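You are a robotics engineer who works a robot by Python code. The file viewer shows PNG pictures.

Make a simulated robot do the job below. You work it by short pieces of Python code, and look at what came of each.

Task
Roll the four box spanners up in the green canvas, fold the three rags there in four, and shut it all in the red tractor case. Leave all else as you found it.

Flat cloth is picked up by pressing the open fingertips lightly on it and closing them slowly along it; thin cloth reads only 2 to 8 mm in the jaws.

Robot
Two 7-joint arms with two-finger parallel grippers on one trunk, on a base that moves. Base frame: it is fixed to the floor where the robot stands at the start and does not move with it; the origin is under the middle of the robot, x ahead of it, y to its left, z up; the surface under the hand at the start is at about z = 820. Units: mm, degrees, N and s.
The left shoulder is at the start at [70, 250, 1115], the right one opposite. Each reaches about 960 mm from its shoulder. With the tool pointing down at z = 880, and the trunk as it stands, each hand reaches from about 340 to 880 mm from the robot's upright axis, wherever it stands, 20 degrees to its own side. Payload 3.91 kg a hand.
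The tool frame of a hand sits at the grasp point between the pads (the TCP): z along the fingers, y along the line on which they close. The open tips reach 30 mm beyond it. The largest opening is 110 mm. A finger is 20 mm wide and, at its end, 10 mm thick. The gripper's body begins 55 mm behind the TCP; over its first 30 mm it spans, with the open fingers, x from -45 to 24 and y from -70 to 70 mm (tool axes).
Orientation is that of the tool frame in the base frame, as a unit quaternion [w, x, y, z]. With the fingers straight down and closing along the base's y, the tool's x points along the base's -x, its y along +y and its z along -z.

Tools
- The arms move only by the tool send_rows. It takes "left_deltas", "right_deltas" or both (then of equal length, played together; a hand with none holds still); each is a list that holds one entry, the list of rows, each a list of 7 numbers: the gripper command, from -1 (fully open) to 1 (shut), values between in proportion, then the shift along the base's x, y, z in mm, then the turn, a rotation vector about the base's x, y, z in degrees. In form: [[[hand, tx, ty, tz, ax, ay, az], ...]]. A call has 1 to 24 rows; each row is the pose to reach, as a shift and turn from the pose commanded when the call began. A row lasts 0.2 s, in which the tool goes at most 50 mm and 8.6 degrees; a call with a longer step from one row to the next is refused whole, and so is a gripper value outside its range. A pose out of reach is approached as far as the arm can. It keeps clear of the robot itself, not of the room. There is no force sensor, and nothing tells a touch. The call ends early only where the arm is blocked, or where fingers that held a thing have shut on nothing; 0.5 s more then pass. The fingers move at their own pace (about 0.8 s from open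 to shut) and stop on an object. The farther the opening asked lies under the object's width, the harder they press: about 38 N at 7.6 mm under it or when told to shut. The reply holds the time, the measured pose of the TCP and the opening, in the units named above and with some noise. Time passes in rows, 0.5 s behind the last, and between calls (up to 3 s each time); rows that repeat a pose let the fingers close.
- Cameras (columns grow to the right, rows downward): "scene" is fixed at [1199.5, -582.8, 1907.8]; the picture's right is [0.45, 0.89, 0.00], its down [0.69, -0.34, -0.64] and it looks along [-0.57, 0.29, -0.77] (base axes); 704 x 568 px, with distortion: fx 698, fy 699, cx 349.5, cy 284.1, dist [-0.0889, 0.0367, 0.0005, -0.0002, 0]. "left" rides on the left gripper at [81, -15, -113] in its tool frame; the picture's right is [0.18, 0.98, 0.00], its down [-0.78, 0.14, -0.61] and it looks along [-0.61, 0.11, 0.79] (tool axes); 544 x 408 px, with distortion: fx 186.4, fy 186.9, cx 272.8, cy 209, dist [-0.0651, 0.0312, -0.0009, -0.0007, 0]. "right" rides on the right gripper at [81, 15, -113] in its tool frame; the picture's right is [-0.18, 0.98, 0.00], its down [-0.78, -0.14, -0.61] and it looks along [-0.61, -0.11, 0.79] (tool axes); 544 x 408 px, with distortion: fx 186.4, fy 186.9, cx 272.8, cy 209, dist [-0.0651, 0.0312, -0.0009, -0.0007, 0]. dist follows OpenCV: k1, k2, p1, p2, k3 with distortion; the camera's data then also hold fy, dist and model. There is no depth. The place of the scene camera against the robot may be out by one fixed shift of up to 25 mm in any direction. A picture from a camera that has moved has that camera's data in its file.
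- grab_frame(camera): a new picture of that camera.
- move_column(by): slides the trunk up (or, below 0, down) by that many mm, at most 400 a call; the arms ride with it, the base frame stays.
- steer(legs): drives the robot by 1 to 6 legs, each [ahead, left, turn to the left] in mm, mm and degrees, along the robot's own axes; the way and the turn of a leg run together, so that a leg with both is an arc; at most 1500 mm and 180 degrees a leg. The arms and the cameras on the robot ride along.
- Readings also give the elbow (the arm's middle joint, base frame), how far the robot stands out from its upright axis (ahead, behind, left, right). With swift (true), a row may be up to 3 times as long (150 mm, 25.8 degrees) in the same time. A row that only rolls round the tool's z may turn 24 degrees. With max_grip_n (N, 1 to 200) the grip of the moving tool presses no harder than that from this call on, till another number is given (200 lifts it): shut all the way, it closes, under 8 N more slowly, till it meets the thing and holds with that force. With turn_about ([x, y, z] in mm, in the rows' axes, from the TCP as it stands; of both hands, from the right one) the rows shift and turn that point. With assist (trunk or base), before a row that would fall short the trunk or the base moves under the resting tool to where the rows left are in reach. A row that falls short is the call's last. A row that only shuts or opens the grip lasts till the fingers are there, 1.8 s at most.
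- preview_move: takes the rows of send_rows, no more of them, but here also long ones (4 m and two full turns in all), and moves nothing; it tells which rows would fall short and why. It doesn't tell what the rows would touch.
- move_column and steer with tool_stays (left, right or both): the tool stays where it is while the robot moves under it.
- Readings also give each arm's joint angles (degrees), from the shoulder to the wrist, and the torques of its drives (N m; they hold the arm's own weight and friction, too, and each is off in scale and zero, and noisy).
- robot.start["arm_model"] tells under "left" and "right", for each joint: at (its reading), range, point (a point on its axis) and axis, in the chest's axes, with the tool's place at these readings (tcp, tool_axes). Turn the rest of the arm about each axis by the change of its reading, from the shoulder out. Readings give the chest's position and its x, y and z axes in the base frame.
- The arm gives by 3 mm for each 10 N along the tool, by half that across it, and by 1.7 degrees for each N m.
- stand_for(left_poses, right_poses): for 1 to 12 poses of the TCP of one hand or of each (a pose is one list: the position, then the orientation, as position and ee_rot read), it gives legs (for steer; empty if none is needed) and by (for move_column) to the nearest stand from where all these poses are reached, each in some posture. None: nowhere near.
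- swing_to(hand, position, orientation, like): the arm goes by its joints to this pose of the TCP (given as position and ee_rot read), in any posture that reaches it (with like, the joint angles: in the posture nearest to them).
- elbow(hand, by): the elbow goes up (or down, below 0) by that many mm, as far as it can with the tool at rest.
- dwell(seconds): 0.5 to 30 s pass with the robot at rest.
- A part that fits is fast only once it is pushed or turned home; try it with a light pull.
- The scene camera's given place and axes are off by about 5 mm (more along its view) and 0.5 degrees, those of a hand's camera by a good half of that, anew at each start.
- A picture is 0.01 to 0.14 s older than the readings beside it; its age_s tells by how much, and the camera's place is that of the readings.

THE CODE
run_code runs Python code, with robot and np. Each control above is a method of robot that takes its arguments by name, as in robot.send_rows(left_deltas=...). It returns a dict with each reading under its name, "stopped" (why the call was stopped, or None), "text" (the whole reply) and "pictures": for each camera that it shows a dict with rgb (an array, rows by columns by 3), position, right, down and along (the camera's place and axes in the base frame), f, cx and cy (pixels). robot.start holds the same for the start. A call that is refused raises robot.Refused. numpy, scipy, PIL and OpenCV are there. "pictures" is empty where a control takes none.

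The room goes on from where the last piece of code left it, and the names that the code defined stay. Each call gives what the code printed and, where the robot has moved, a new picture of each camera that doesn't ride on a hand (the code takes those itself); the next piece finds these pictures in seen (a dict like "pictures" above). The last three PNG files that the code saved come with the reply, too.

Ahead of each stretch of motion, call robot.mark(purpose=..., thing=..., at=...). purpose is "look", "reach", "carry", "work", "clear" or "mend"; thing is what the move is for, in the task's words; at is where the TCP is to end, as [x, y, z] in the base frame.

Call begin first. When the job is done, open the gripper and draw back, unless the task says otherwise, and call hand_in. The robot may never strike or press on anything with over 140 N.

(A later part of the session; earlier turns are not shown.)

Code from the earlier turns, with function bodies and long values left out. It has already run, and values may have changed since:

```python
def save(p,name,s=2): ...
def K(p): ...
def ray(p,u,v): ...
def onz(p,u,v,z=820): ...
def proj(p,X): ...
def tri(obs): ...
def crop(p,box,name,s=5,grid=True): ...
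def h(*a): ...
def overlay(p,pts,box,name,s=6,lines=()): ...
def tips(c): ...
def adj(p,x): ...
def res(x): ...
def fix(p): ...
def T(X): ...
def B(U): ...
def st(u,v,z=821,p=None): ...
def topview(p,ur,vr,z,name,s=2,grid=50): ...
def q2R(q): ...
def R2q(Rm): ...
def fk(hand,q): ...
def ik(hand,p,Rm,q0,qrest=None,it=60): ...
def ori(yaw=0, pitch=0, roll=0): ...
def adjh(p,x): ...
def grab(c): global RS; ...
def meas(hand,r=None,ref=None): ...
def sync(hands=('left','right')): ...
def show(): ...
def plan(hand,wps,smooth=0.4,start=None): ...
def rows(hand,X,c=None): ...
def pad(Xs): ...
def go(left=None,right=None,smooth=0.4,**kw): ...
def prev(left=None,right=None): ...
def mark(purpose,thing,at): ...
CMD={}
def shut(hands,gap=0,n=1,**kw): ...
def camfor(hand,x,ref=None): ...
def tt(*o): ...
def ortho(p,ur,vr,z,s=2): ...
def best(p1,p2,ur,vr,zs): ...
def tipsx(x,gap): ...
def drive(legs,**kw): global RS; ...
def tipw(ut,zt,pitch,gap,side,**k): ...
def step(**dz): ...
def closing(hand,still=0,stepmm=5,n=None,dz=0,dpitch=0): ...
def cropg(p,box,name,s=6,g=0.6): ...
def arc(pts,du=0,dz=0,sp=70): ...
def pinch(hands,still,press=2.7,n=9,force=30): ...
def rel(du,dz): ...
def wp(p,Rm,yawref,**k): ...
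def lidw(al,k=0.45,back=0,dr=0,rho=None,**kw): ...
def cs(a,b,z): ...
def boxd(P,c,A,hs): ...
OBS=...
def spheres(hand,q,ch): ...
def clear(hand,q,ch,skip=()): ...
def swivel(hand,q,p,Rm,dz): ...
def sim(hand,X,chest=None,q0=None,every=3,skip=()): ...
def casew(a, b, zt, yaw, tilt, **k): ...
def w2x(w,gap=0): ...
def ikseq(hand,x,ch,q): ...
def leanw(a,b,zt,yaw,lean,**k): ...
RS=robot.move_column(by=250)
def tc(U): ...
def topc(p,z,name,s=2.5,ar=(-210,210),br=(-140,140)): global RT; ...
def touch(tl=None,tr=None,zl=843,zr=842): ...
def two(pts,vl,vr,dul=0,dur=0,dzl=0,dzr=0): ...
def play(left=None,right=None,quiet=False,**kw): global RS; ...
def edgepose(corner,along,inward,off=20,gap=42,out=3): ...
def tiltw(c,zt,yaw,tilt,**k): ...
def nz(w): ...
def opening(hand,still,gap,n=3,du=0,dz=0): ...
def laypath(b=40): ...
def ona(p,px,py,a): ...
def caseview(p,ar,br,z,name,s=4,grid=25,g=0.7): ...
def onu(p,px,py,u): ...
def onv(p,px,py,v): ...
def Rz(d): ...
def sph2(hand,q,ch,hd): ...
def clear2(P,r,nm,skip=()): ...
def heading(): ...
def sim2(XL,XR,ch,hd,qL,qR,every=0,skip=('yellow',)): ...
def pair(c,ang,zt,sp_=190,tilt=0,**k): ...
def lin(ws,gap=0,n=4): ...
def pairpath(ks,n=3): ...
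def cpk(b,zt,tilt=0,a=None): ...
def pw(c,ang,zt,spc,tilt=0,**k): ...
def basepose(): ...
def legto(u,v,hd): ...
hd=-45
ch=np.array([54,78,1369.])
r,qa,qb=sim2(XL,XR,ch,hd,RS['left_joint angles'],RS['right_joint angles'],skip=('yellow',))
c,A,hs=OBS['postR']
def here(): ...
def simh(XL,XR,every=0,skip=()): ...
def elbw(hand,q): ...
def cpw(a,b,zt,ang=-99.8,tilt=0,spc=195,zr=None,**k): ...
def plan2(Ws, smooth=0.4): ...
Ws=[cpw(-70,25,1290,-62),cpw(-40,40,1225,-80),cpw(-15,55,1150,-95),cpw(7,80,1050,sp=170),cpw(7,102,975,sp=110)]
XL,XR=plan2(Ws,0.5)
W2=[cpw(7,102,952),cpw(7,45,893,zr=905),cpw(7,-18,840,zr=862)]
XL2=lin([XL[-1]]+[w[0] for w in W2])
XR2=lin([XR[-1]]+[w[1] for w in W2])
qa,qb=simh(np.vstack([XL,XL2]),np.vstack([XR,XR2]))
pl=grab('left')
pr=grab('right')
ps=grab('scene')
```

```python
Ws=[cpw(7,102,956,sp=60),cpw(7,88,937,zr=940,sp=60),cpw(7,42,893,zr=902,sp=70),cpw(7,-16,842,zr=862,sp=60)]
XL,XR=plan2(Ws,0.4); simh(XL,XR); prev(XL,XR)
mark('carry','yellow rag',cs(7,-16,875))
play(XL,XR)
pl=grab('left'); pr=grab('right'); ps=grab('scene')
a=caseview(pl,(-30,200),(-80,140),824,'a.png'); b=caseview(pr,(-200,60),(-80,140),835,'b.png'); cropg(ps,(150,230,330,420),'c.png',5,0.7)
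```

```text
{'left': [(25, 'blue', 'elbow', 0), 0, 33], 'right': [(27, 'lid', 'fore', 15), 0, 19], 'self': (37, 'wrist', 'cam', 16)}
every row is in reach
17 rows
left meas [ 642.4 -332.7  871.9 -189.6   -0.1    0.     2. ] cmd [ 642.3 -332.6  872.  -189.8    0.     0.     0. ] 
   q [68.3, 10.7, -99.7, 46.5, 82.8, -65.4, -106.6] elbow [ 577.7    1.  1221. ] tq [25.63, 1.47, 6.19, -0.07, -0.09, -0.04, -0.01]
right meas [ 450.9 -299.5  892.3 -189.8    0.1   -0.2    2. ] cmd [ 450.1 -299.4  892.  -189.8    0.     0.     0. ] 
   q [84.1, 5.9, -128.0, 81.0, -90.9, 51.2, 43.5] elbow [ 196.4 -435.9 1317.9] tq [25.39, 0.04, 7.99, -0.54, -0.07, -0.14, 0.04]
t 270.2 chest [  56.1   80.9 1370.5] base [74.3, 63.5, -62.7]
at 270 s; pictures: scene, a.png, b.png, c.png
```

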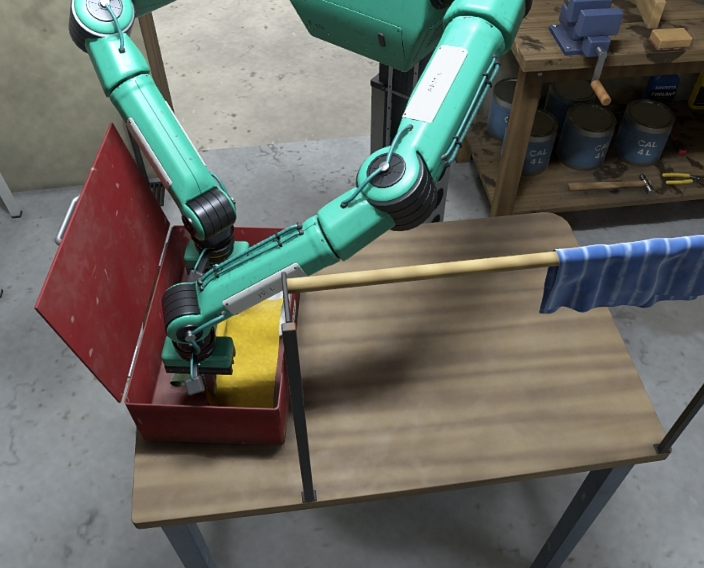

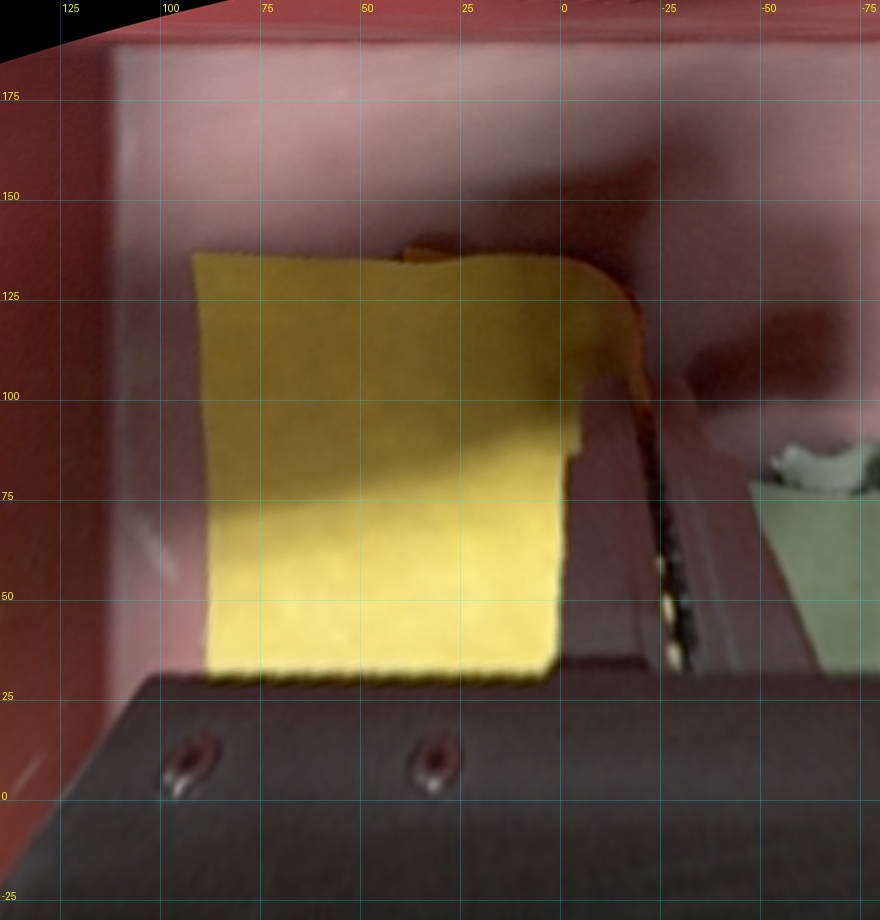

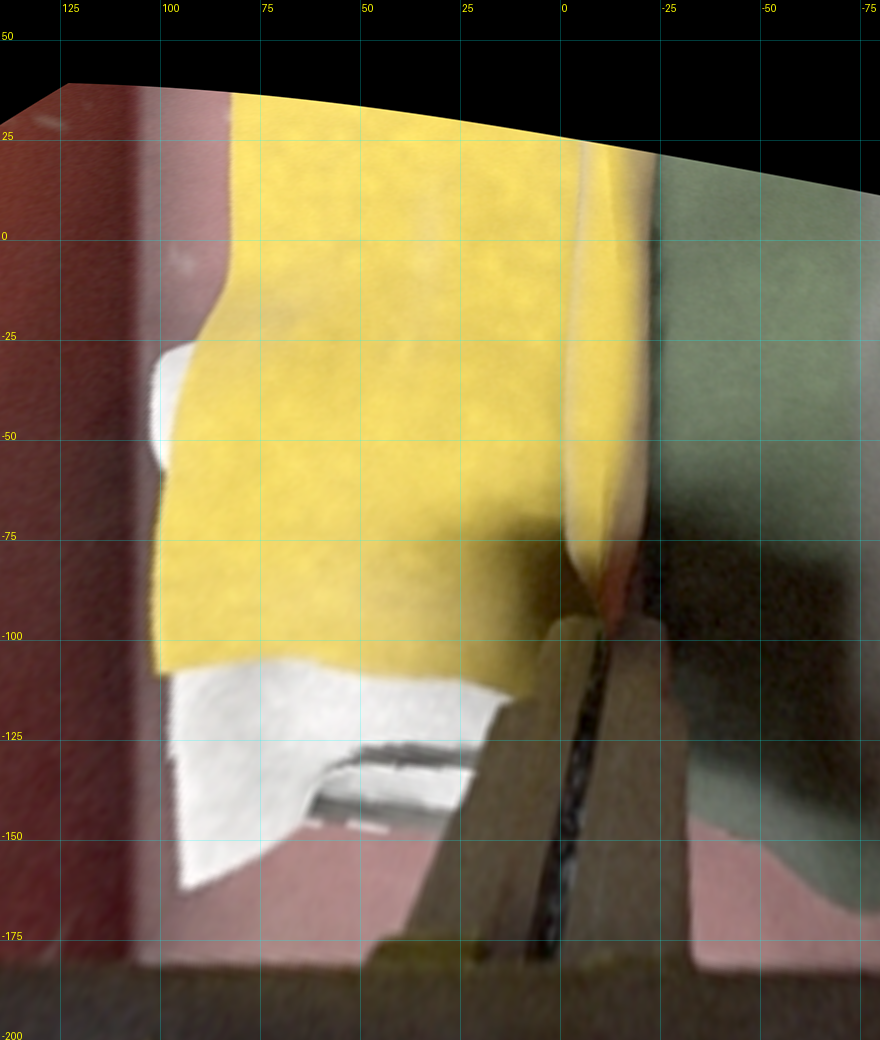

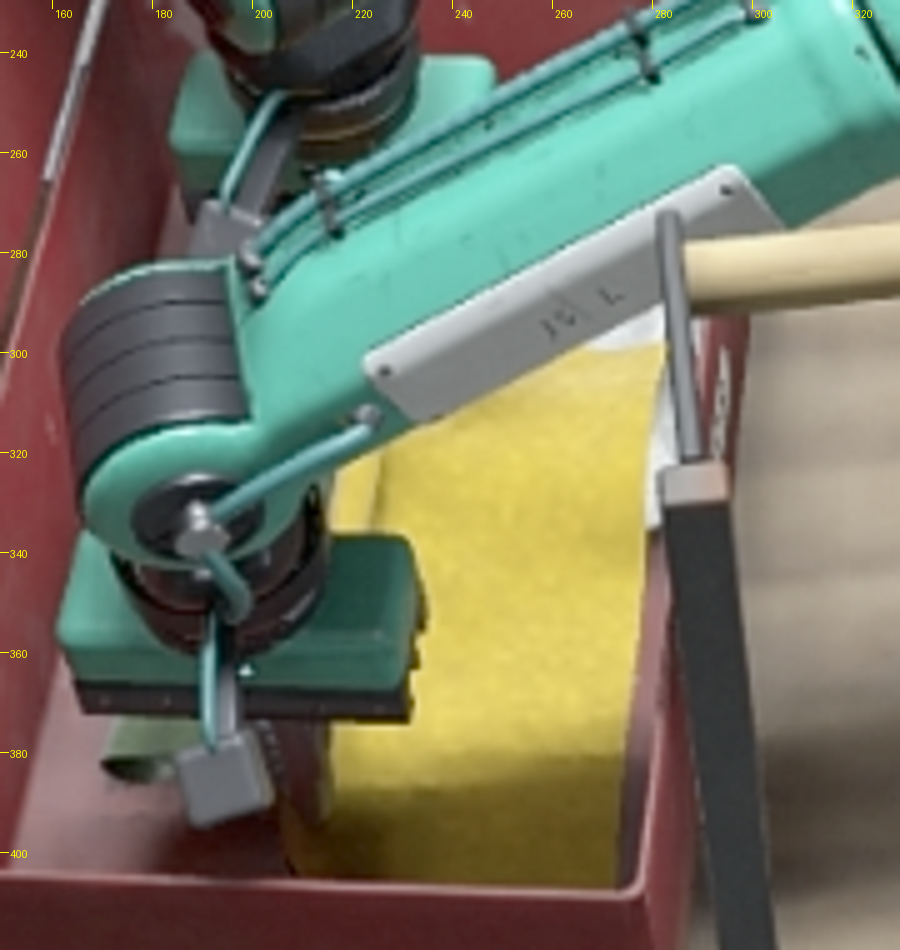

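```python
for cu,cv,ang in [(440,-20,-80),(440,-10,-60),(470,-20,-60),(480,-30,-45),(430,-30,-70),(450,0,-45)]:
    d=Rz(ang)@np.array([1,0,0.]); c=np.array([cu,cv,0.]); s=c-105*d
    Ws=[cpw(7,30,920,zr=930),cpw(-10,75,1020),cpw(-25,110,1095,-92),pw((s[:2]+cs(-25,110,0)[:2])/2,(ang-92)/2,1095,195),pw(s,ang,1000,195),pw(s,ang,950,195),pw(c,ang,825,195)]
    XL,XR=plan2(Ws,0.4); print(cu,cv,ang,len(XL),end=' '); qa,qb=simh(XL,XR); print('   ',qa.round(),qb.round(),XL[-1,:2].round(),XR[-1,:2].round(),tc(XR[-1,:3]).round())
```

```text
440 -20 -80 22 {'left': [(31, 'blue', 'elbow', 5), 0, 6], 'right': [(32, 'lid', 'fore', 0), 5, 1], 'self': (37, 'wrist', 'cam', 0)}
    [  63.   53. -112.  111.   55.  -58.  -55.] [  77.  -14. -134.   98. -112.   53.   70.] [536.  -3.] [344. -37.] [-240.  225.  855.]
440 -10 -60 23 {'left': [(31, 'blue', 'elbow', 5), 21, 1], 'right': [(26, 'wallL', 'body', 21), 0, 1], 'self': (37, 'wrist', 'cam', 0)}
    [  62.   58. -114.  116.   50.  -57.  -33.] [  83.  -18. -139.   97. -106.   45.   50.] [524.  39.] [356. -59.] [-225.  205.  855.]
470 -20 -60 22 {'left': [(31, 'blue', 'elbow', 5), 0, 3], 'right': [(19, 'wallL', 'body', 21), 0, 2], 'self': (37, 'wrist', 'cam', 0)}
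    [  63.   58. -113.  112.   55.  -56.  -38.] [  82.  -16. -137.   92. -102.   46.   42.] [554.  29.] [386. -69.] [-193.  200.  855.]
480 -30 -45 22 {'left': [(31, 'blue', 'elbow', 5), 8, 1], 'right': [(0, 'wallL', 'body', 21), 0, 9], 'self': (37, 'wrist', 'cam', 0)}
    [  62.   59. -113.  113.   53.  -56.  -23.] [  81.  -13. -134.   88. -100.   48.   19.] [549.  39.] [411. -99.] [-163.  175.  855.]
430 -30 -70 22 {'left': [(31, 'blue', 'elbow', 5), 0, 2], 'right': [(32, 'lid', 'fore', 0), 0, 1], 'self': (37, 'wrist', 'cam', 0)}
    [  62.   54. -112.  113.   53.  -59.  -42.] [  83.  -16. -140.   99. -109.   45.   63.] [522.   3.] [338. -63.] [-241.  198.  855.]
450 0 -45 23 {'left': [(31, 'blue', 'elbow', 5), 55, 1], 'right': [(24, 'wallL', 'body', 22), 0, 5], 'self': (37, 'wrist', 'cam', 0)}
    [  61.   62. -115.  118.   47.  -56.  -18.] [  82.  -16. -137.   93. -103.   46.   28.] [519.  69.] [381. -69.] [-198.  199.  855.]
at 270 s; pictures: none, as the robot has not moved
```

```python
def detour(cu,cv,ang):
    d=Rz(ang)@np.array([1,0,0.]); c=np.array([cu,cv,0.]); s=c-100*d
    return [cpw(7,30,920,zr=930,sp=110),cpw(-5,70,1020,sp=150),cpw(-15,110,1095,-95,sp=170),pw((s[:2]+cs(-15,110,0)[:2])/2,(ang-95)/2,1095,195,sp=170),pw(s,ang,1010,195,sp=170),pw(s,ang,950,195,sp=120),pw(c,ang,828,195,sp=75)]
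for cu,cv,ang in [(480,-45,-80),(490,-40,-75),(490,-30,-65)]:
    XL,XR=plan2(detour(cu,cv,ang),0.4); print(cu,cv,ang,len(XL)); qa,qb=simh(XL,XR,every=4); print('   ',XL[-1,:2].round(),XR[-1,:2].round(),tc(XR[-1,:3]).round(),tc(XL[-1,:3]).round()); prev(XL,XR)
```

```text
480 -45 -80 35
0  l [  68.   11. -100.   47.   83.  -66. -107.] e0 (35, 'wallF', 'cam') r [  84.    6. -128.   81.  -90.   51.   43.] e0 (29, 'lid', 'fore') 37
4  l [  74.   22. -100.   66.   83.  -70.  -99.] e0 (74, 'wallL', 'body') r [  90.    4. -125.   88.  -88.   55.   49.] e0 (76, 'lid', 'fore') 41
8  l [ 83.  33. -98.  84.  85. -78. -93.] e0 (34, 'blue', 'elbow') r [  99.    4. -119.   97.  -83.   61.   54.] e0 (151, 'lid', 'fore') 44
12  l [ 88.  48. -97. 105.  87. -83. -81.] e0 (38, 'blue', 'elbow') r [ 105.   -0. -113.  104.  -79.   65.   57.] e0 (221, 'lid', 'fore') 44
16  l [  86.   64. -100.  124.   81.  -80.  -71.] e0 (49, 'blue', 'elbow') r [ 104.  -11. -112.  108.  -84.   62.   66.] e0 (219, 'wallL', 'body') 44
20  l [  77.   76. -106.  132.   68.  -71.  -66.] e0 (73, 'blue', 'elbow') r [  96.  -22. -118.  106.  -92.   59.   73.] e1 (185, 'wallL', 'body') 44
24  l [  71.   68. -109.  124.   62.  -65.  -63.] e0 (49, 'blue', 'elbow') r [  88.  -21. -125.  101.  -99.   57.   71.] e0 (124, 'wallL', 'body') 44
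28  l [  68.   60. -110.  115.   61.  -61.  -61.] e0 (34, 'blue', 'elbow') r [  85.  -18. -130.   98. -102.   53.   68.] e0 (68, 'wallL', 'body') 44
32  l [  65.   53. -110.  106.   61.  -58.  -61.] e0 (32, 'blue', 'elbow') r [  81.  -16. -134.   93. -104.   49.   63.] e0 (27, 'wallL', 'body') 44
34  l [  65.   52. -110.  105.   61.  -58.  -62.] e0 (32, 'blue', 'elbow') r [  80.  -15. -135.   92. -104.   49.   62.] e0 (23, 'wallL', 'body') 44
{'left': [(32, 'blue', 'elbow', 9), 0, 12], 'right': [(23, 'wallL', 'body', 33), 1, 1], 'self': (37, 'wrist', 'cam', 0)}
    [576. -28.] [384. -62.] [-196.  207.  858.] [-13. 273. 858.]
every row is in reach
490 -40 -75 35
0  l [  68.   11. -100.   47.   83.  -66. -107.] e0 (35, 'wallF', 'cam') r [  84.    6. -128.   81.  -90.   51.   43.] e0 (29, 'lid', 'fore') 37
4  l [  74.   22. -100.   66.   83.  -70.  -99.] e0 (74, 'wallL', 'body') r [  90.    4. -125.   88.  -88.   55.   49.] e0 (76, 'lid', 'fore') 41
8  l [ 83.  33. -98.  84.  85. -78. -93.] e0 (34, 'blue', 'elbow') r [  99.    4. -119.   97.  -83.   61.   54.] e0 (151, 'lid', 'fore') 44
12  l [ 88.  48. -97. 104.  87. -83. -80.] e0 (38, 'blue', 'elbow') r [ 105.    0. -113.  104.  -79.   65.   55.] e0 (220, 'lid', 'fore') 43
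16  l [ 86.  65. -99. 124.  82. -81. -68.] e0 (50, 'blue', 'elbow') r [ 104.  -10. -112.  108.  -83.   63.   62.] e0 (221, 'wallL', 'body') 43
20  l [  78.   78. -106.  133.   68.  -72.  -62.] e0 (81, 'blue', 'elbow') r [  98.  -21. -118.  106.  -91.   59.   67.] e0 (185, 'wallL', 'body') 44
24  l [  71.   71. -110.  125.   61.  -64.  -59.] e0 (56, 'blue', 'elbow') r [  89.  -21. -125.  101.  -98.   56.   66.] e0 (123, 'wallL', 'body') 44
28  l [  68.   63. -110.  116.   60.  -61.  -58.] e0 (38, 'blue', 'elbow') r [  86.  -19. -130.   97. -100.   52.   61.] e0 (68, 'wallL', 'body') 44
32  l [  65.   55. -110.  107.   61.  -58.  -58.] e0 (33, 'blue', 'elbow') r [  82.  -16. -134.   91. -102.   49.   56.] e0 (27, 'wallL', 'body') 44
34  l [  65.   54. -110.  105.   61.  -57.  -58.] e0 (33, 'blue', 'elbow') r [  81.  -16. -135.   90. -102.   48.   55.] e0 (21, 'wallL', 'body') 44
{'left': [(32, 'blue', 'elbow', 9), 0, 11], 'right': [(21, 'wallL', 'body', 34), 1, 1], 'self': (37, 'wrist', 'cam', 0)}
    [584. -15.] [396. -65.] [-184.  205.  858.] [ -7. 287. 858.]
every row is in reach
490 -30 -65 36
0  l [  68.   11. -100.   47.   83.  -66. -107.] e0 (35, 'wallF', 'cam') r [  84.    6. -128.   81.  -90.   51.   43.] e0 (29, 'lid', 'fore') 37
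4  l [  74.   22. -100.   66.   83.  -70.  -99.] e0 (74, 'wallL', 'body') r [  90.    4. -125.   88.  -88.   55.   49.] e0 (76, 'lid', 'fore') 41
8  l [ 83.  33. -98.  84.  85. -78. -93.] e0 (34, 'blue', 'elbow') r [  99.    4. -119.   97.  -83.   61.   54.] e0 (151, 'lid', 'fore') 44
12  l [ 88.  48. -97. 105.  87. -83. -78.] e0 (37, 'blue', 'elbow') r [ 105.    1. -113.  104.  -80.   65.   54.] e0 (217, 'lid', 'fore') 43
16  l [ 87.  65. -99. 125.  82. -81. -62.] e0 (51, 'blue', 'elbow') r [ 104.   -7. -112.  110.  -83.   63.   56.] e0 (224, 'lid', 'elbow') 43
20  l [  78.   80. -106.  137.   68.  -73.  -52.] e0 (91, 'blue', 'elbow') r [  99.  -18. -116.  109.  -91.   60.   58.] e0 (186, 'wallL', 'body') 43
24  l [  71.   75. -111.  130.   58.  -65.  -47.] e0 (70, 'blue', 'elbow') r [  92.  -21. -125.  104.  -98.   55.   57.] e0 (124, 'wallL', 'body') 44
28  l [  68.   67. -111.  121.   58.  -61.  -46.] e0 (47, 'blue', 'elbow') r [  88.  -19. -130.   98.  -99.   51.   52.] e0 (70, 'wallL', 'body') 44
32  l [  65.   59. -111.  111.   58.  -57.  -47.] e0 (37, 'blue', 'elbow') r [  83.  -17. -135.   92. -100.   48.   46.] e0 (28, 'wallL', 'body') 44
35  l [  64.   57. -111.  108.   59.  -56.  -47.] e0 (35, 'blue', 'elbow') r [  82.  -16. -136.   89. -100.   47.   44.] e0 (18, 'wallL', 'body') 44
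{'left': [(32, 'blue', 'elbow', 9), 0, 7], 'right': [(18, 'wallL', 'body', 34), 0, 2], 'self': (37, 'wrist', 'cam', 0)}
    [578.  11.] [402. -71.] [-177.  201.  858.] [-17. 312. 858.]
every row is in reach
at 270 s; pictures: scene
```

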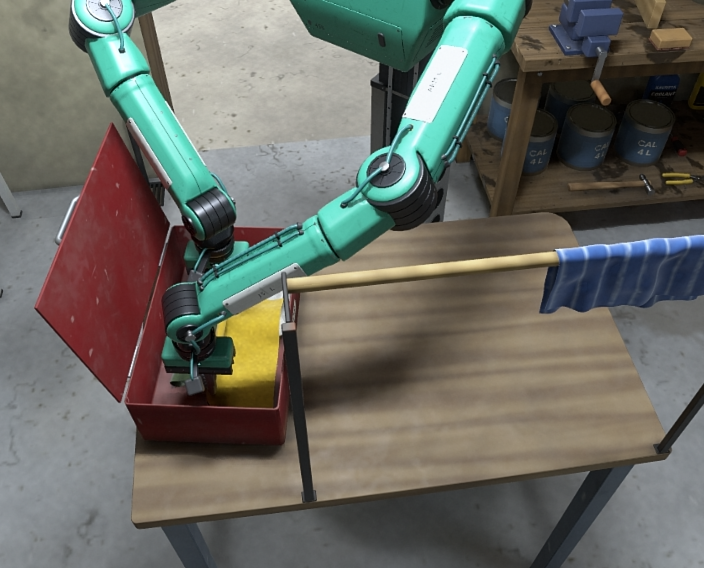

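```python
SPOT=(484,-44,-79)
XL,XR=plan2(detour(*SPOT),0.4); simh(XL,XR)
mark('mend','yellow rag',np.array([484,-44,858]))
ok=play(XL[:20],XR[:20])
ps=grab('scene'); cropg(ps,(200,150,460,360),'c.png',4,0.8)
if ok:
    play(XL[20:],XR[20:])
    print(T(RS['left_elbow']),T(RS['right_elbow']))
    pl=grab('left'); pr=grab('right'); ps2=grab('scene')
    topview(pl,(480,680),(-100,130),818,'a.png',4,25); topview(pr,(300,520),(-130,110),818,'b.png',4,25)
```

```text
{'left': [(32, 'blue', 'elbow', 9), 0, 12], 'right': [(22, 'wallL', 'body', 34), 2, 1], 'self': (37, 'wrist', 'cam', 0)}
20 rows
left meas [ 564.8   60.1 1045.1 -169.8    0.3    0.1    2. ] cmd [ 564.7   59.9 1045.3 -169.8    0.     0.     0. ] 
   q [79.8, 75.2, -104.2, 131.8, 71.5, -74.1, -66.3] elbow [ 625.1  410.  1344.9] tq [10.26, 5.31, 8.3, 1.86, 0.02, -0.2, 0.08]
right meas [ 374.    25.2 1044.8 -169.7    0.     0.1    2. ] cmd [ 372.9   25.2 1045.3 -169.8    0.     0.     0. ] 
   q [93.6, -17.5, -112.7, 106.9, -94.0, 66.2, 70.3] elbow [ 294.8 -305.  1385.9] tq [18.53, 1.41, 9.31, 0.07, -0.02, -0.11, -0.05]
t 274.8 chest [  56.5   84.2 1370.5] base [74.3, 63.5, -62.7]
15 rows
left meas [ 579.7  -26.3  857.9 -169.     0.3    0.1    2.2] cmd [ 579.7  -25.4  858.  -169.     0.     0.     0. ] 
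   q [65.7, 52.0, -110.3, 104.9, 61.4, -57.7, -60.9] elbow [ 655.   273.2 1256. ] tq [14.86, 6.44, 7.68, 1.98, -0.25, -0.19, 0.14]
right meas [ 388.7  -62.3  858.1 -169.2    0.2   -0.2    2. ] cmd [ 388.3  -62.6  858.  -169.     0.     0.     0. ] 
   q [71.2, -7.6, -123.5, 92.0, -112.6, 61.8, 56.2] elbow [ 242.4 -350.  1231.9] tq [19.99, -2.41, 8.11, 2.56, 0.03, -0.04, -0.02]
t 279.7 chest [  56.    83.7 1369.5] base [74.3, 63.5, -62.7]
[ 655.   273.2 1256. ] [ 242.4 -350.  1231.9]
at 280 s; pictures: scene, c.png, a.png, b.png
```

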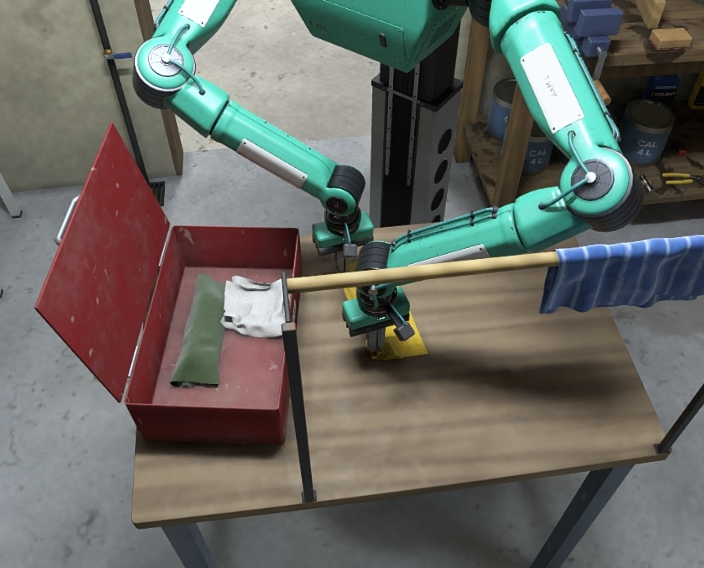

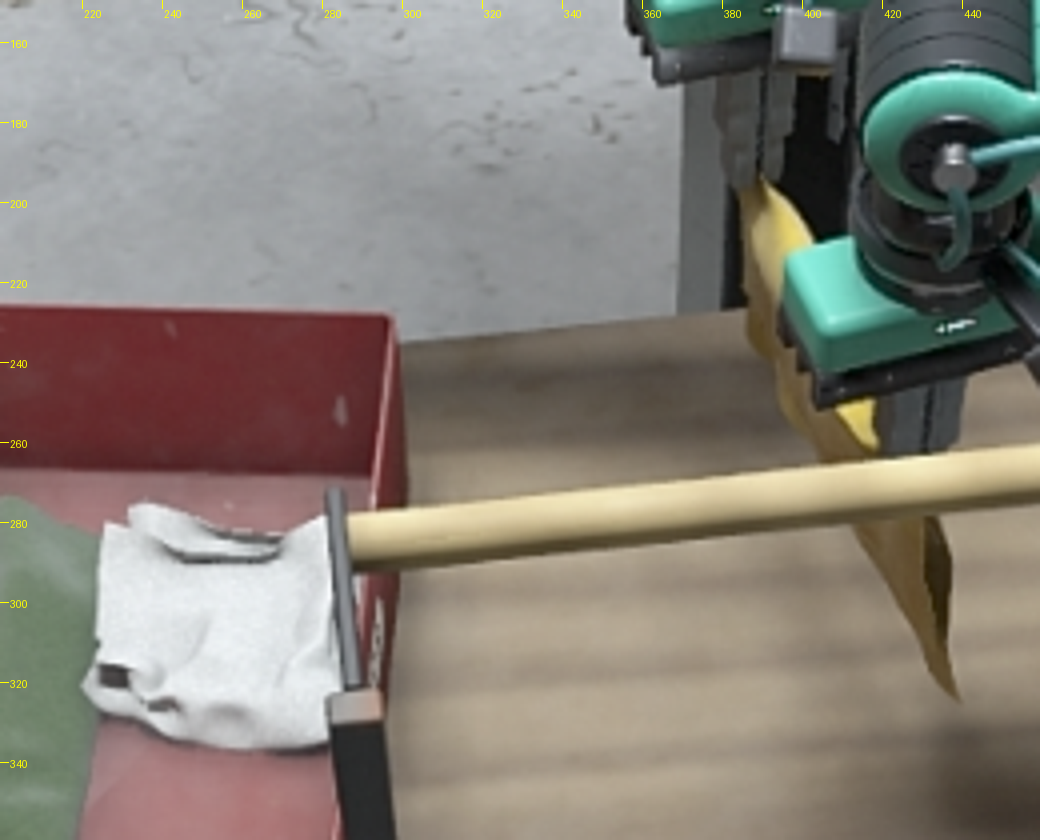

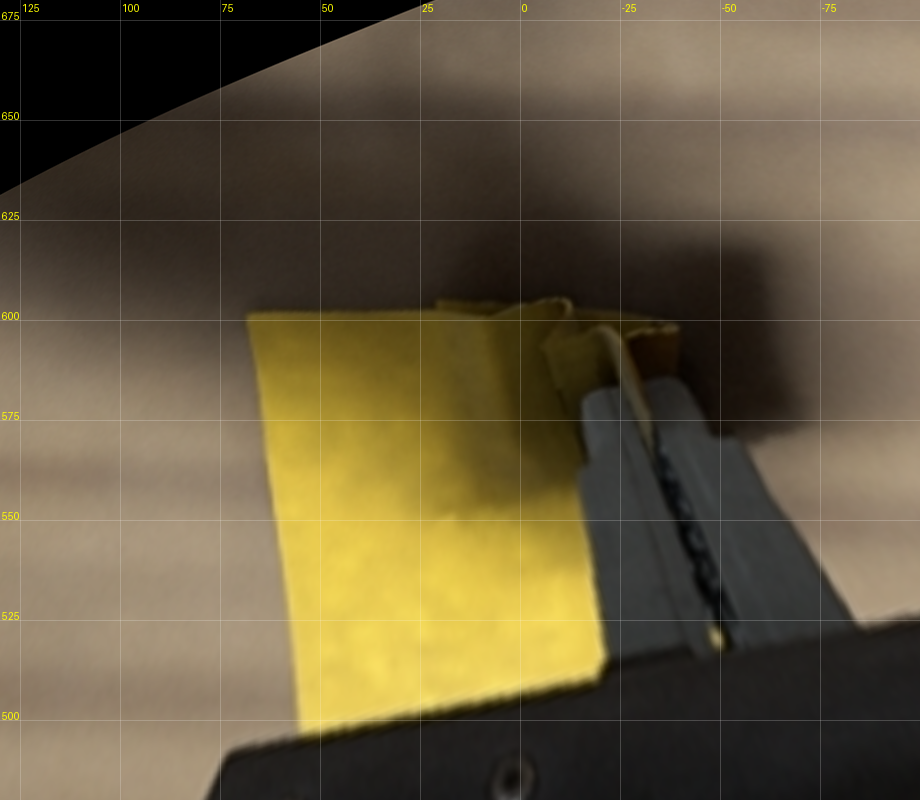

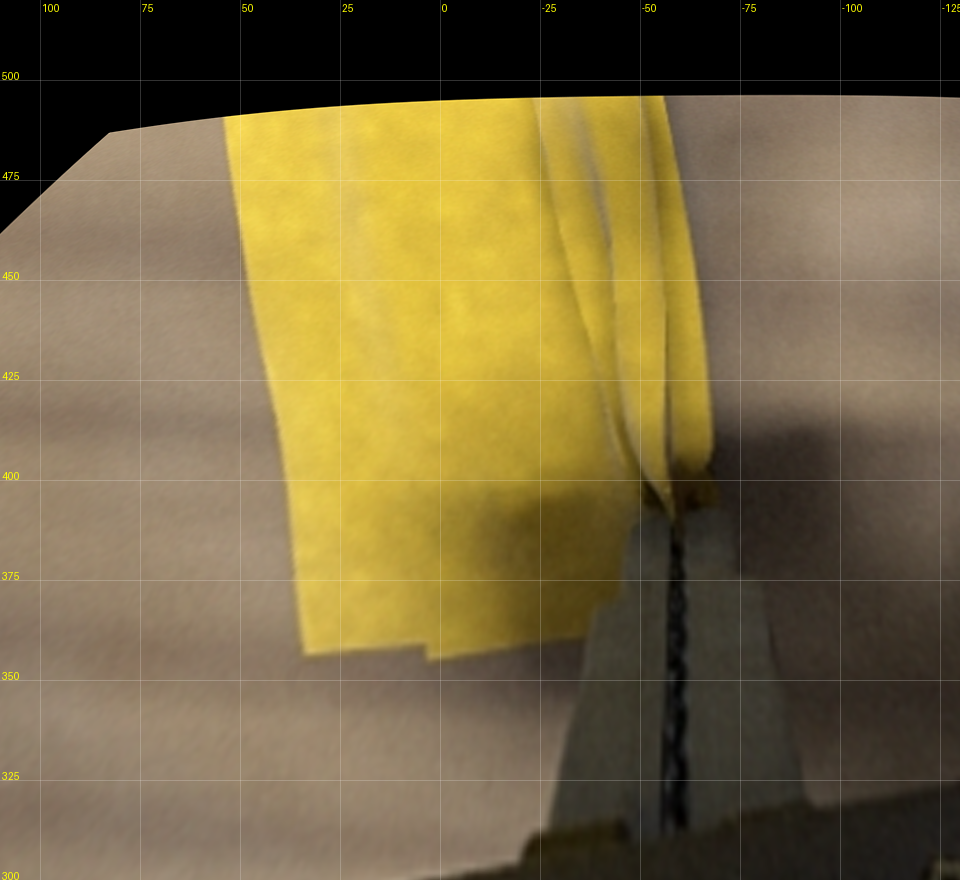

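```python
dY=ori(*CMD['left'][3:6])[:,1]; dX=ori(*CMD['left'][3:6])[:,0]; print(dY,dX)
def rel(hand,dy=0,dx=0,**k):
    c=CMD[hand]; Rm=ori(c[3]); p=c[:3]+dy*Rm[:,1]+dx*Rm[:,0]; return dict(u=p[0],v=p[1],**k)
XL,XR=plan2([[rel('left',30,-3,z=854,sp=45),rel('right',13,-2,z=853,sp=45)]],0.3)
mark('mend','yellow rag',XL[-1,:3])
play(XL,XR)
pl=grab('left'); pr=grab('right')
topview(pl,(480,680),(-100,130),818,'a.png',4,25); topview(pr,(300,520),(-130,110),818,'b.png',4,25); save(pr,'r.png')
```

```text
[ 0.2 -1.   0. ] [1.  0.2 0. ]
5 rows
left meas [ 582.2  -55.5  855.  -169.     0.3    0.1    2.2] cmd [ 582.5  -55.4  854.  -169.     0.     0.     0. ] 
   q [65.8, 48.2, -109.1, 101.2, 63.4, -58.5, -61.5] elbow [ 655.3  247.  1249.2] tq [15.45, 5.87, 7.51, 1.0, -0.25, -0.04, 0.1]
right meas [ 389.9  -74.4  854.9 -169.1    0.     0.1    2. ] cmd [ 388.8  -75.7  853.  -169.     0.     0.     0. ] 
   q [71.3, -6.3, -123.6, 91.7, -112.5, 60.9, 54.8] elbow [ 237.3 -357.1 1233.2] tq [18.72, -0.69, 5.78, 1.62, 0.0, 0.16, -0.05]
t 281.1 chest [  55.6   84.  1369.6] base [74.3, 63.5, -62.7]
at 281 s; pictures: scene, a.png, b.png, r.png
```

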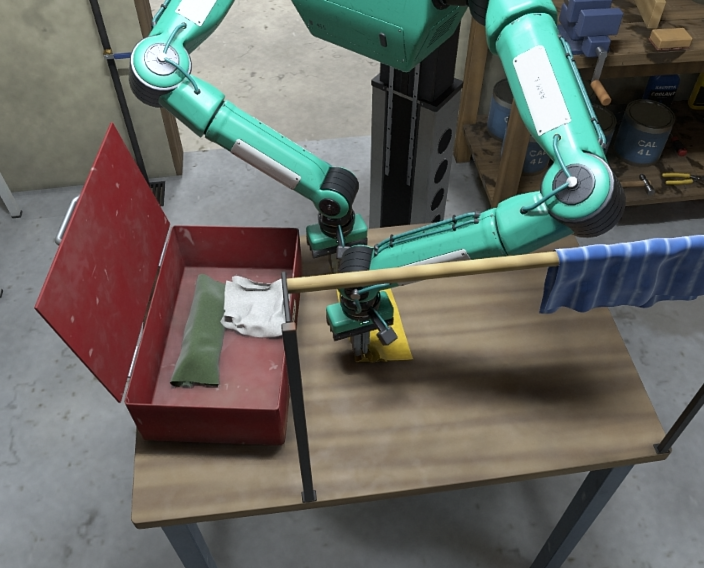

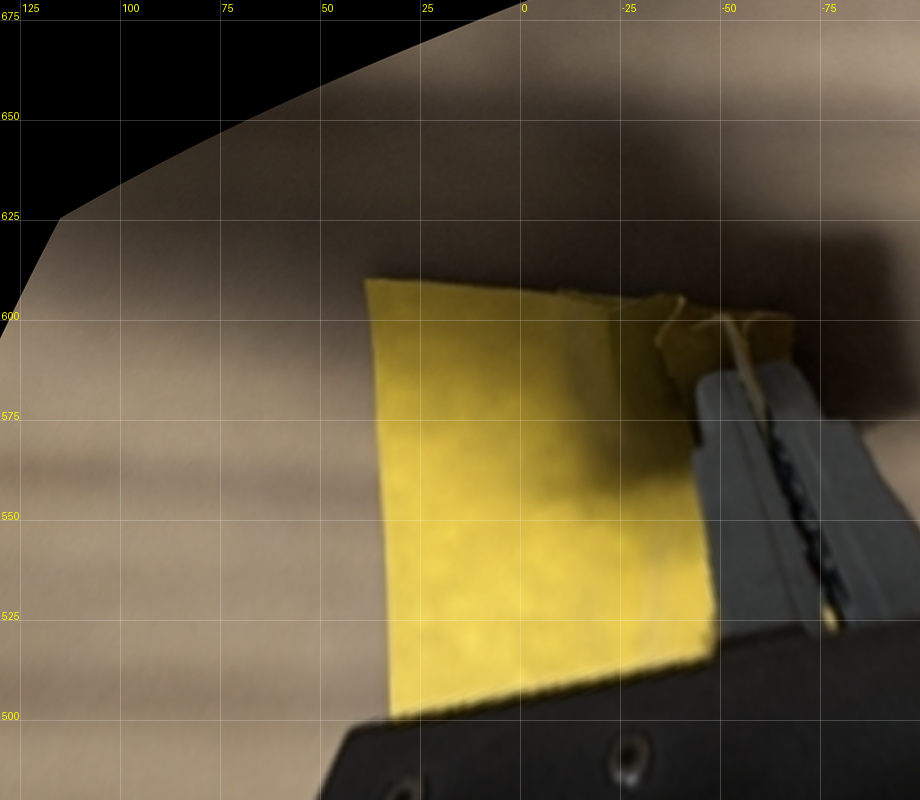

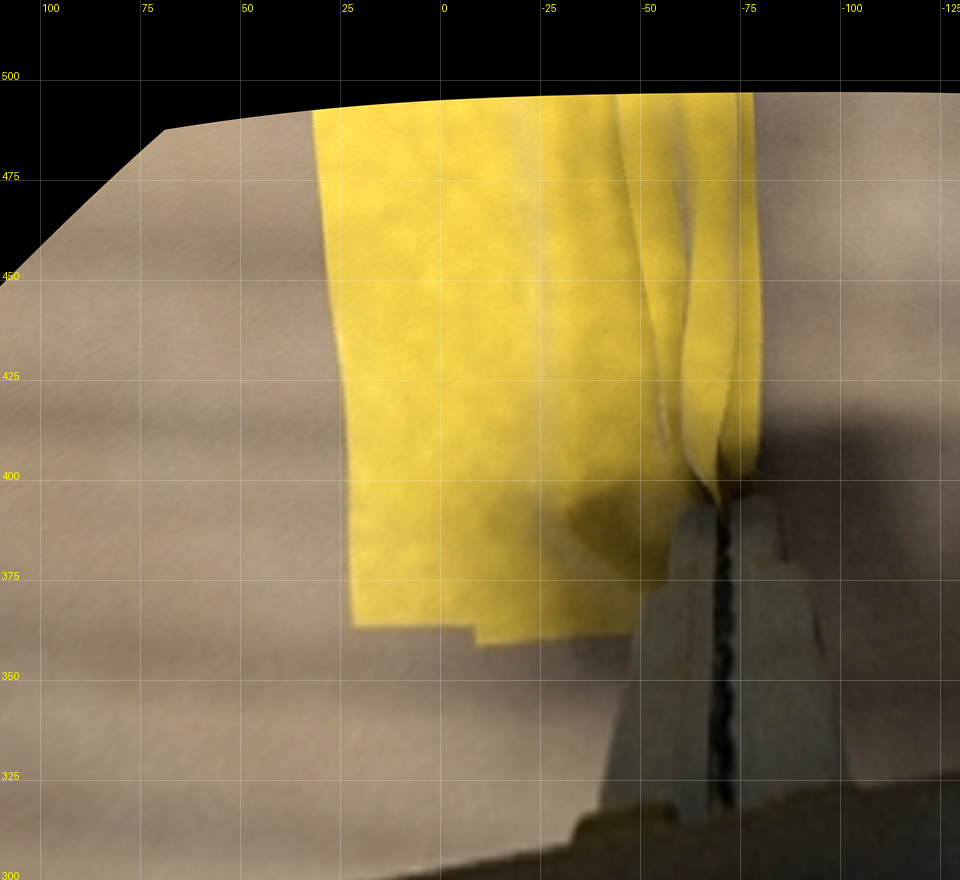

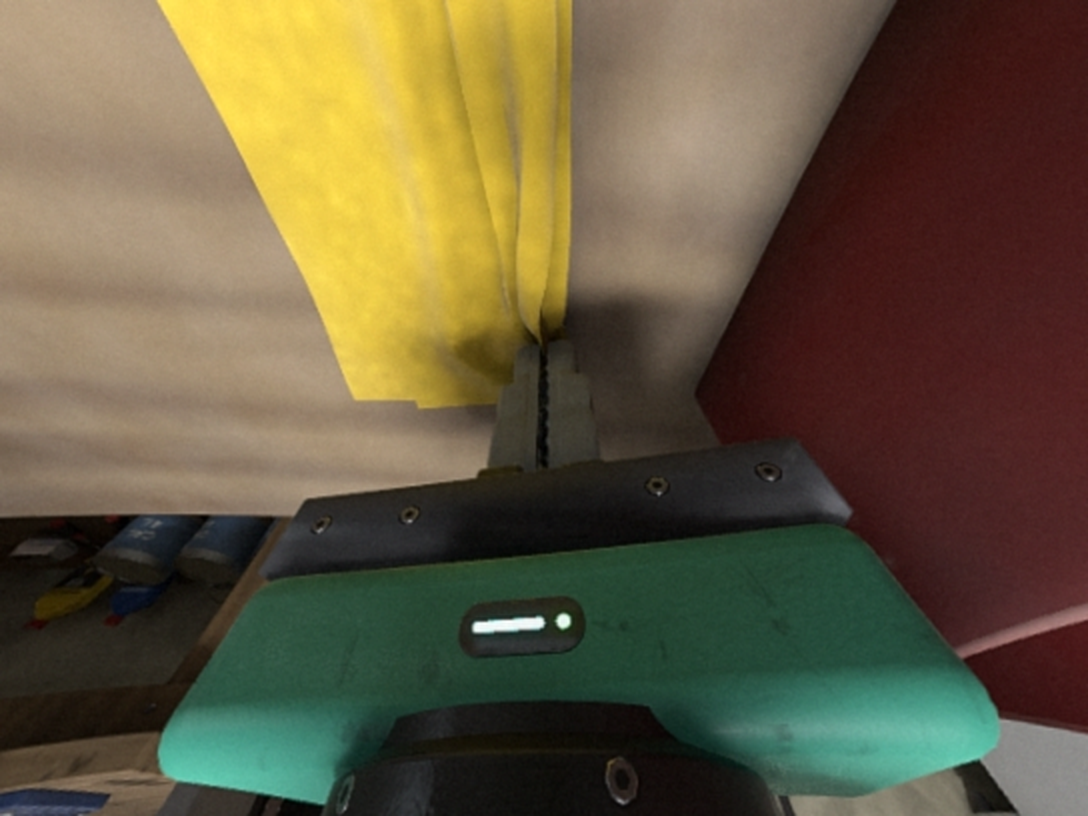

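```python
ang=-79; d=Rz(ang)@np.array([1,0,0.]); c=np.array([483,-47,0.])
Ws=[pw(c-20*d,ang,885,195,sp=100),pw(c-105*d,ang,955,195,sp=120),pw(c-130*d,ang,958,195,sp=80),pw(c-118*d,ang,942,195,sp=60),pw(c-15*d,ang,843,195,sp=80),pw(c,ang,829,195,sp=50)]
XL,XR=plan2(Ws,0.4); simh(XL,XR); prev(XL,XR)
mark('mend','yellow rag',np.array([483,-47,859]))
play(XL,XR)
pl=grab('left'); pr=grab('right')
topview(pl,(480,680),(-100,130),818,'a.png',4,25); topview(pr,(300,520),(-130,110),818,'b.png',4,25); cropg(pl,(130,90,330,230),'l.png',5,0.7)
```

```text
{'left': [(29, 'blue', 'elbow', 1), 0, 14], 'right': [(12, 'wallL', 'body', 0), 0, 5], 'self': (42, 'flange', 'cam', 0)}
every row is in reach
25 rows
left meas [ 579.1  -28.8  859.2 -169.     0.3    0.1    2.2] cmd [ 578.7  -28.4  859.  -169.     0.     0.     0. ] 
   q [65.3, 51.8, -109.6, 104.8, 61.4, -58.2, -61.0] elbow [ 654.3  271.9 1255.2] tq [15.05, 5.9, 7.75, 1.65, 0.03, -0.13, 0.12]
right meas [ 388.2  -65.1  859.6 -169.1    0.3   -0.2    2. ] cmd [ 387.3  -65.6  859.  -169.     0.     0.     0. ] 
   q [69.5, -6.0, -121.3, 92.2, -114.1, 64.0, 54.9] elbow [ 233.9 -356.  1222.1] tq [19.78, -2.13, 8.59, 2.49, -0.06, -0.22, -0.01]
t 286.8 chest [  56.1   83.8 1369.9] base [74.3, 63.5, -62.7]
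at 287 s; pictures: scene, a.png, b.png, l.png
```

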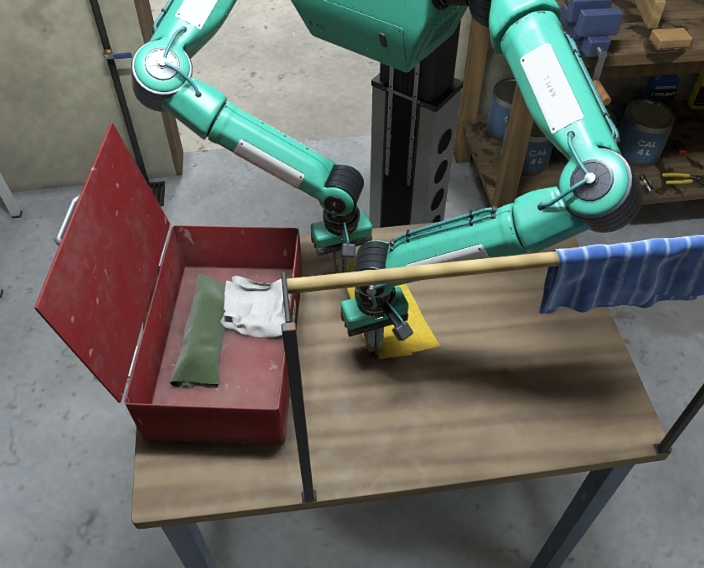

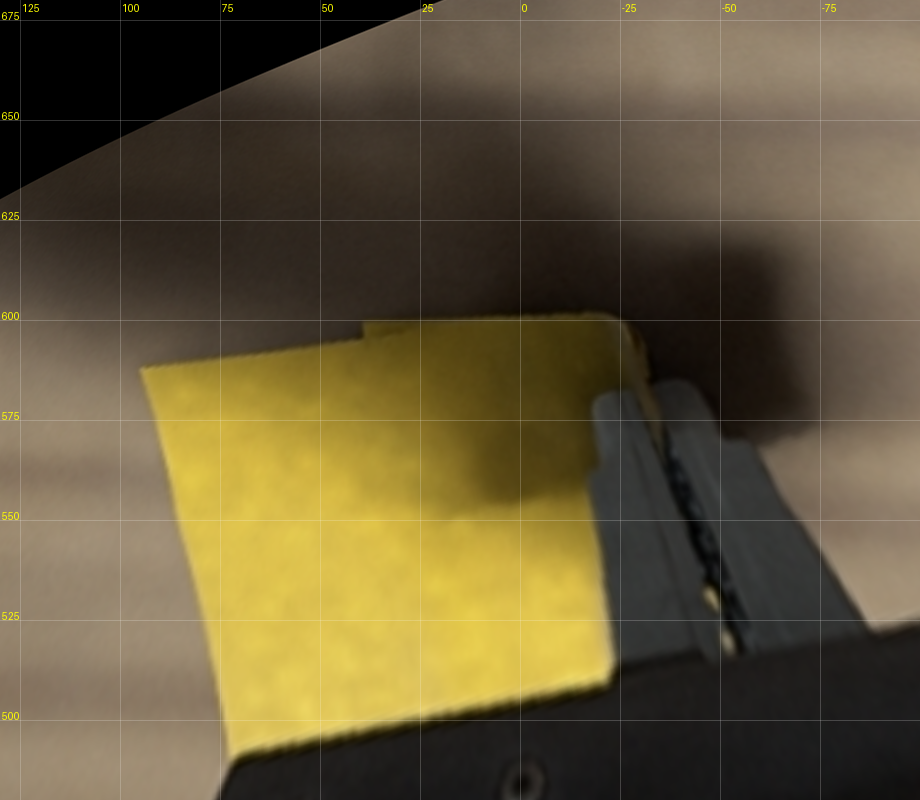

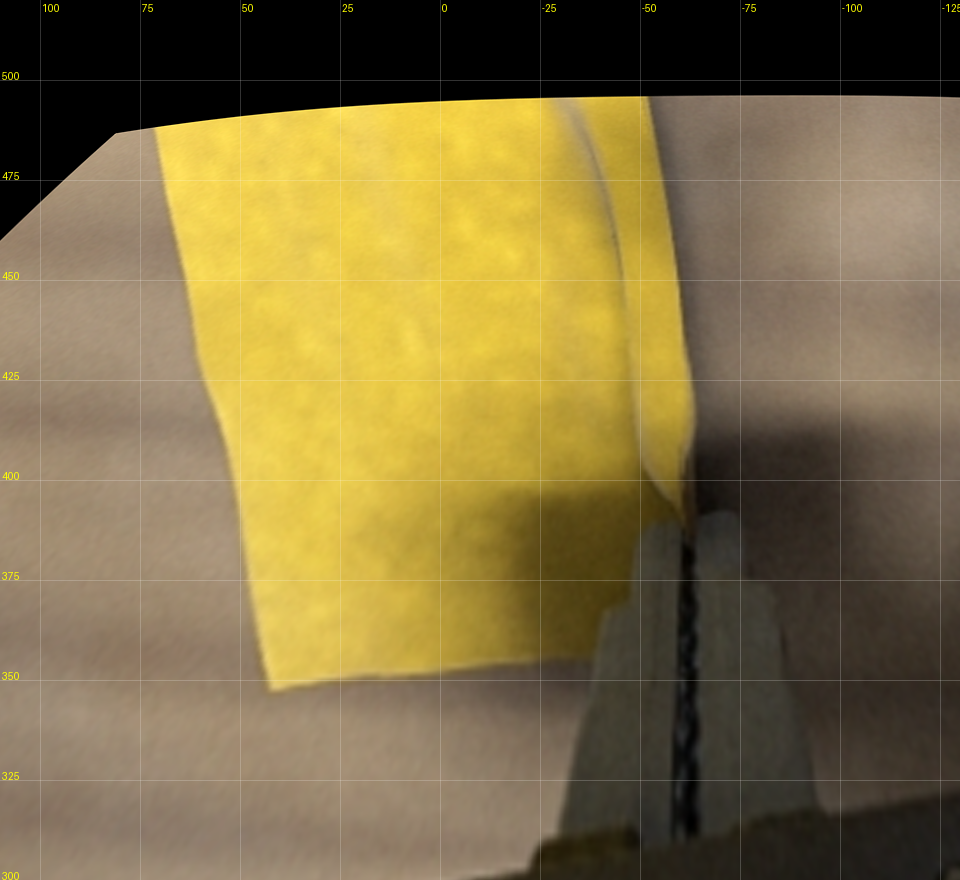

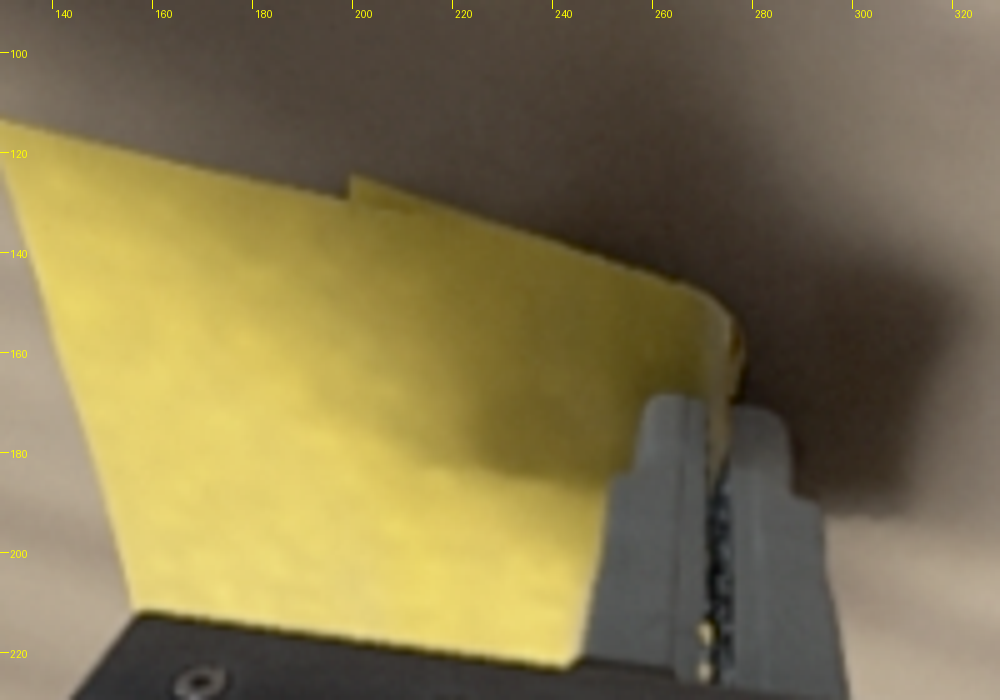

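```python
mark('mend','yellow rag',np.array([480,-25,845]))
OL=opening('left',1,51,n=5); OR=opening('right',1,38,n=5)
def down(x,z0,z1,n): 
    return np.array([[*x[:2],z0+(z1-z0)*k/n,*x[3:]] for k in range(1,n+1)])
play(OL,OR,quiet=True)
XL=down(CMD['left'],859,846,4); XR=down(CMD['right'],859,845,4)
play(XL,XR)
pl=grab('left'); pr=grab('right')
topview(pl,(480,680),(-100,130),818,'a.png',4,25); topview(pr,(300,520),(-130,110),818,'b.png',4,25); cropg(pl,(130,90,330,230),'l.png',5,0.6)
```

```text
4 rows
left meas [ 574.1   -4.8  850.5 -169.    -0.1    0.3   51.3] cmd [ 574.1   -4.4  846.  -169.     0.     0.    51. ] 
   q [64.7, 53.8, -111.5, 106.2, 59.1, -56.5, -60.0] elbow [ 652.9  286.2 1256. ] tq [9.98, 5.07, 4.6, 0.82, 0.03, 0.56, 0.05]
right meas [ 384.8  -46.9  848.1 -168.9    0.1   -0.    37.9] cmd [ 383.9  -47.9  845.  -169.     0.     0.    38. ] 
   q [67.5, -7.9, -122.0, 90.6, -115.5, 63.9, 55.9] elbow [ 237.3 -341.  1210. ] tq [16.48, -2.48, 5.81, 2.01, 0.03, -0.08, -0.01]
t 289.5 chest [  54.7   84.4 1370.2] base [74.3, 63.5, -62.7]
at 290 s; pictures: scene, a.png, b.png, l.png
```

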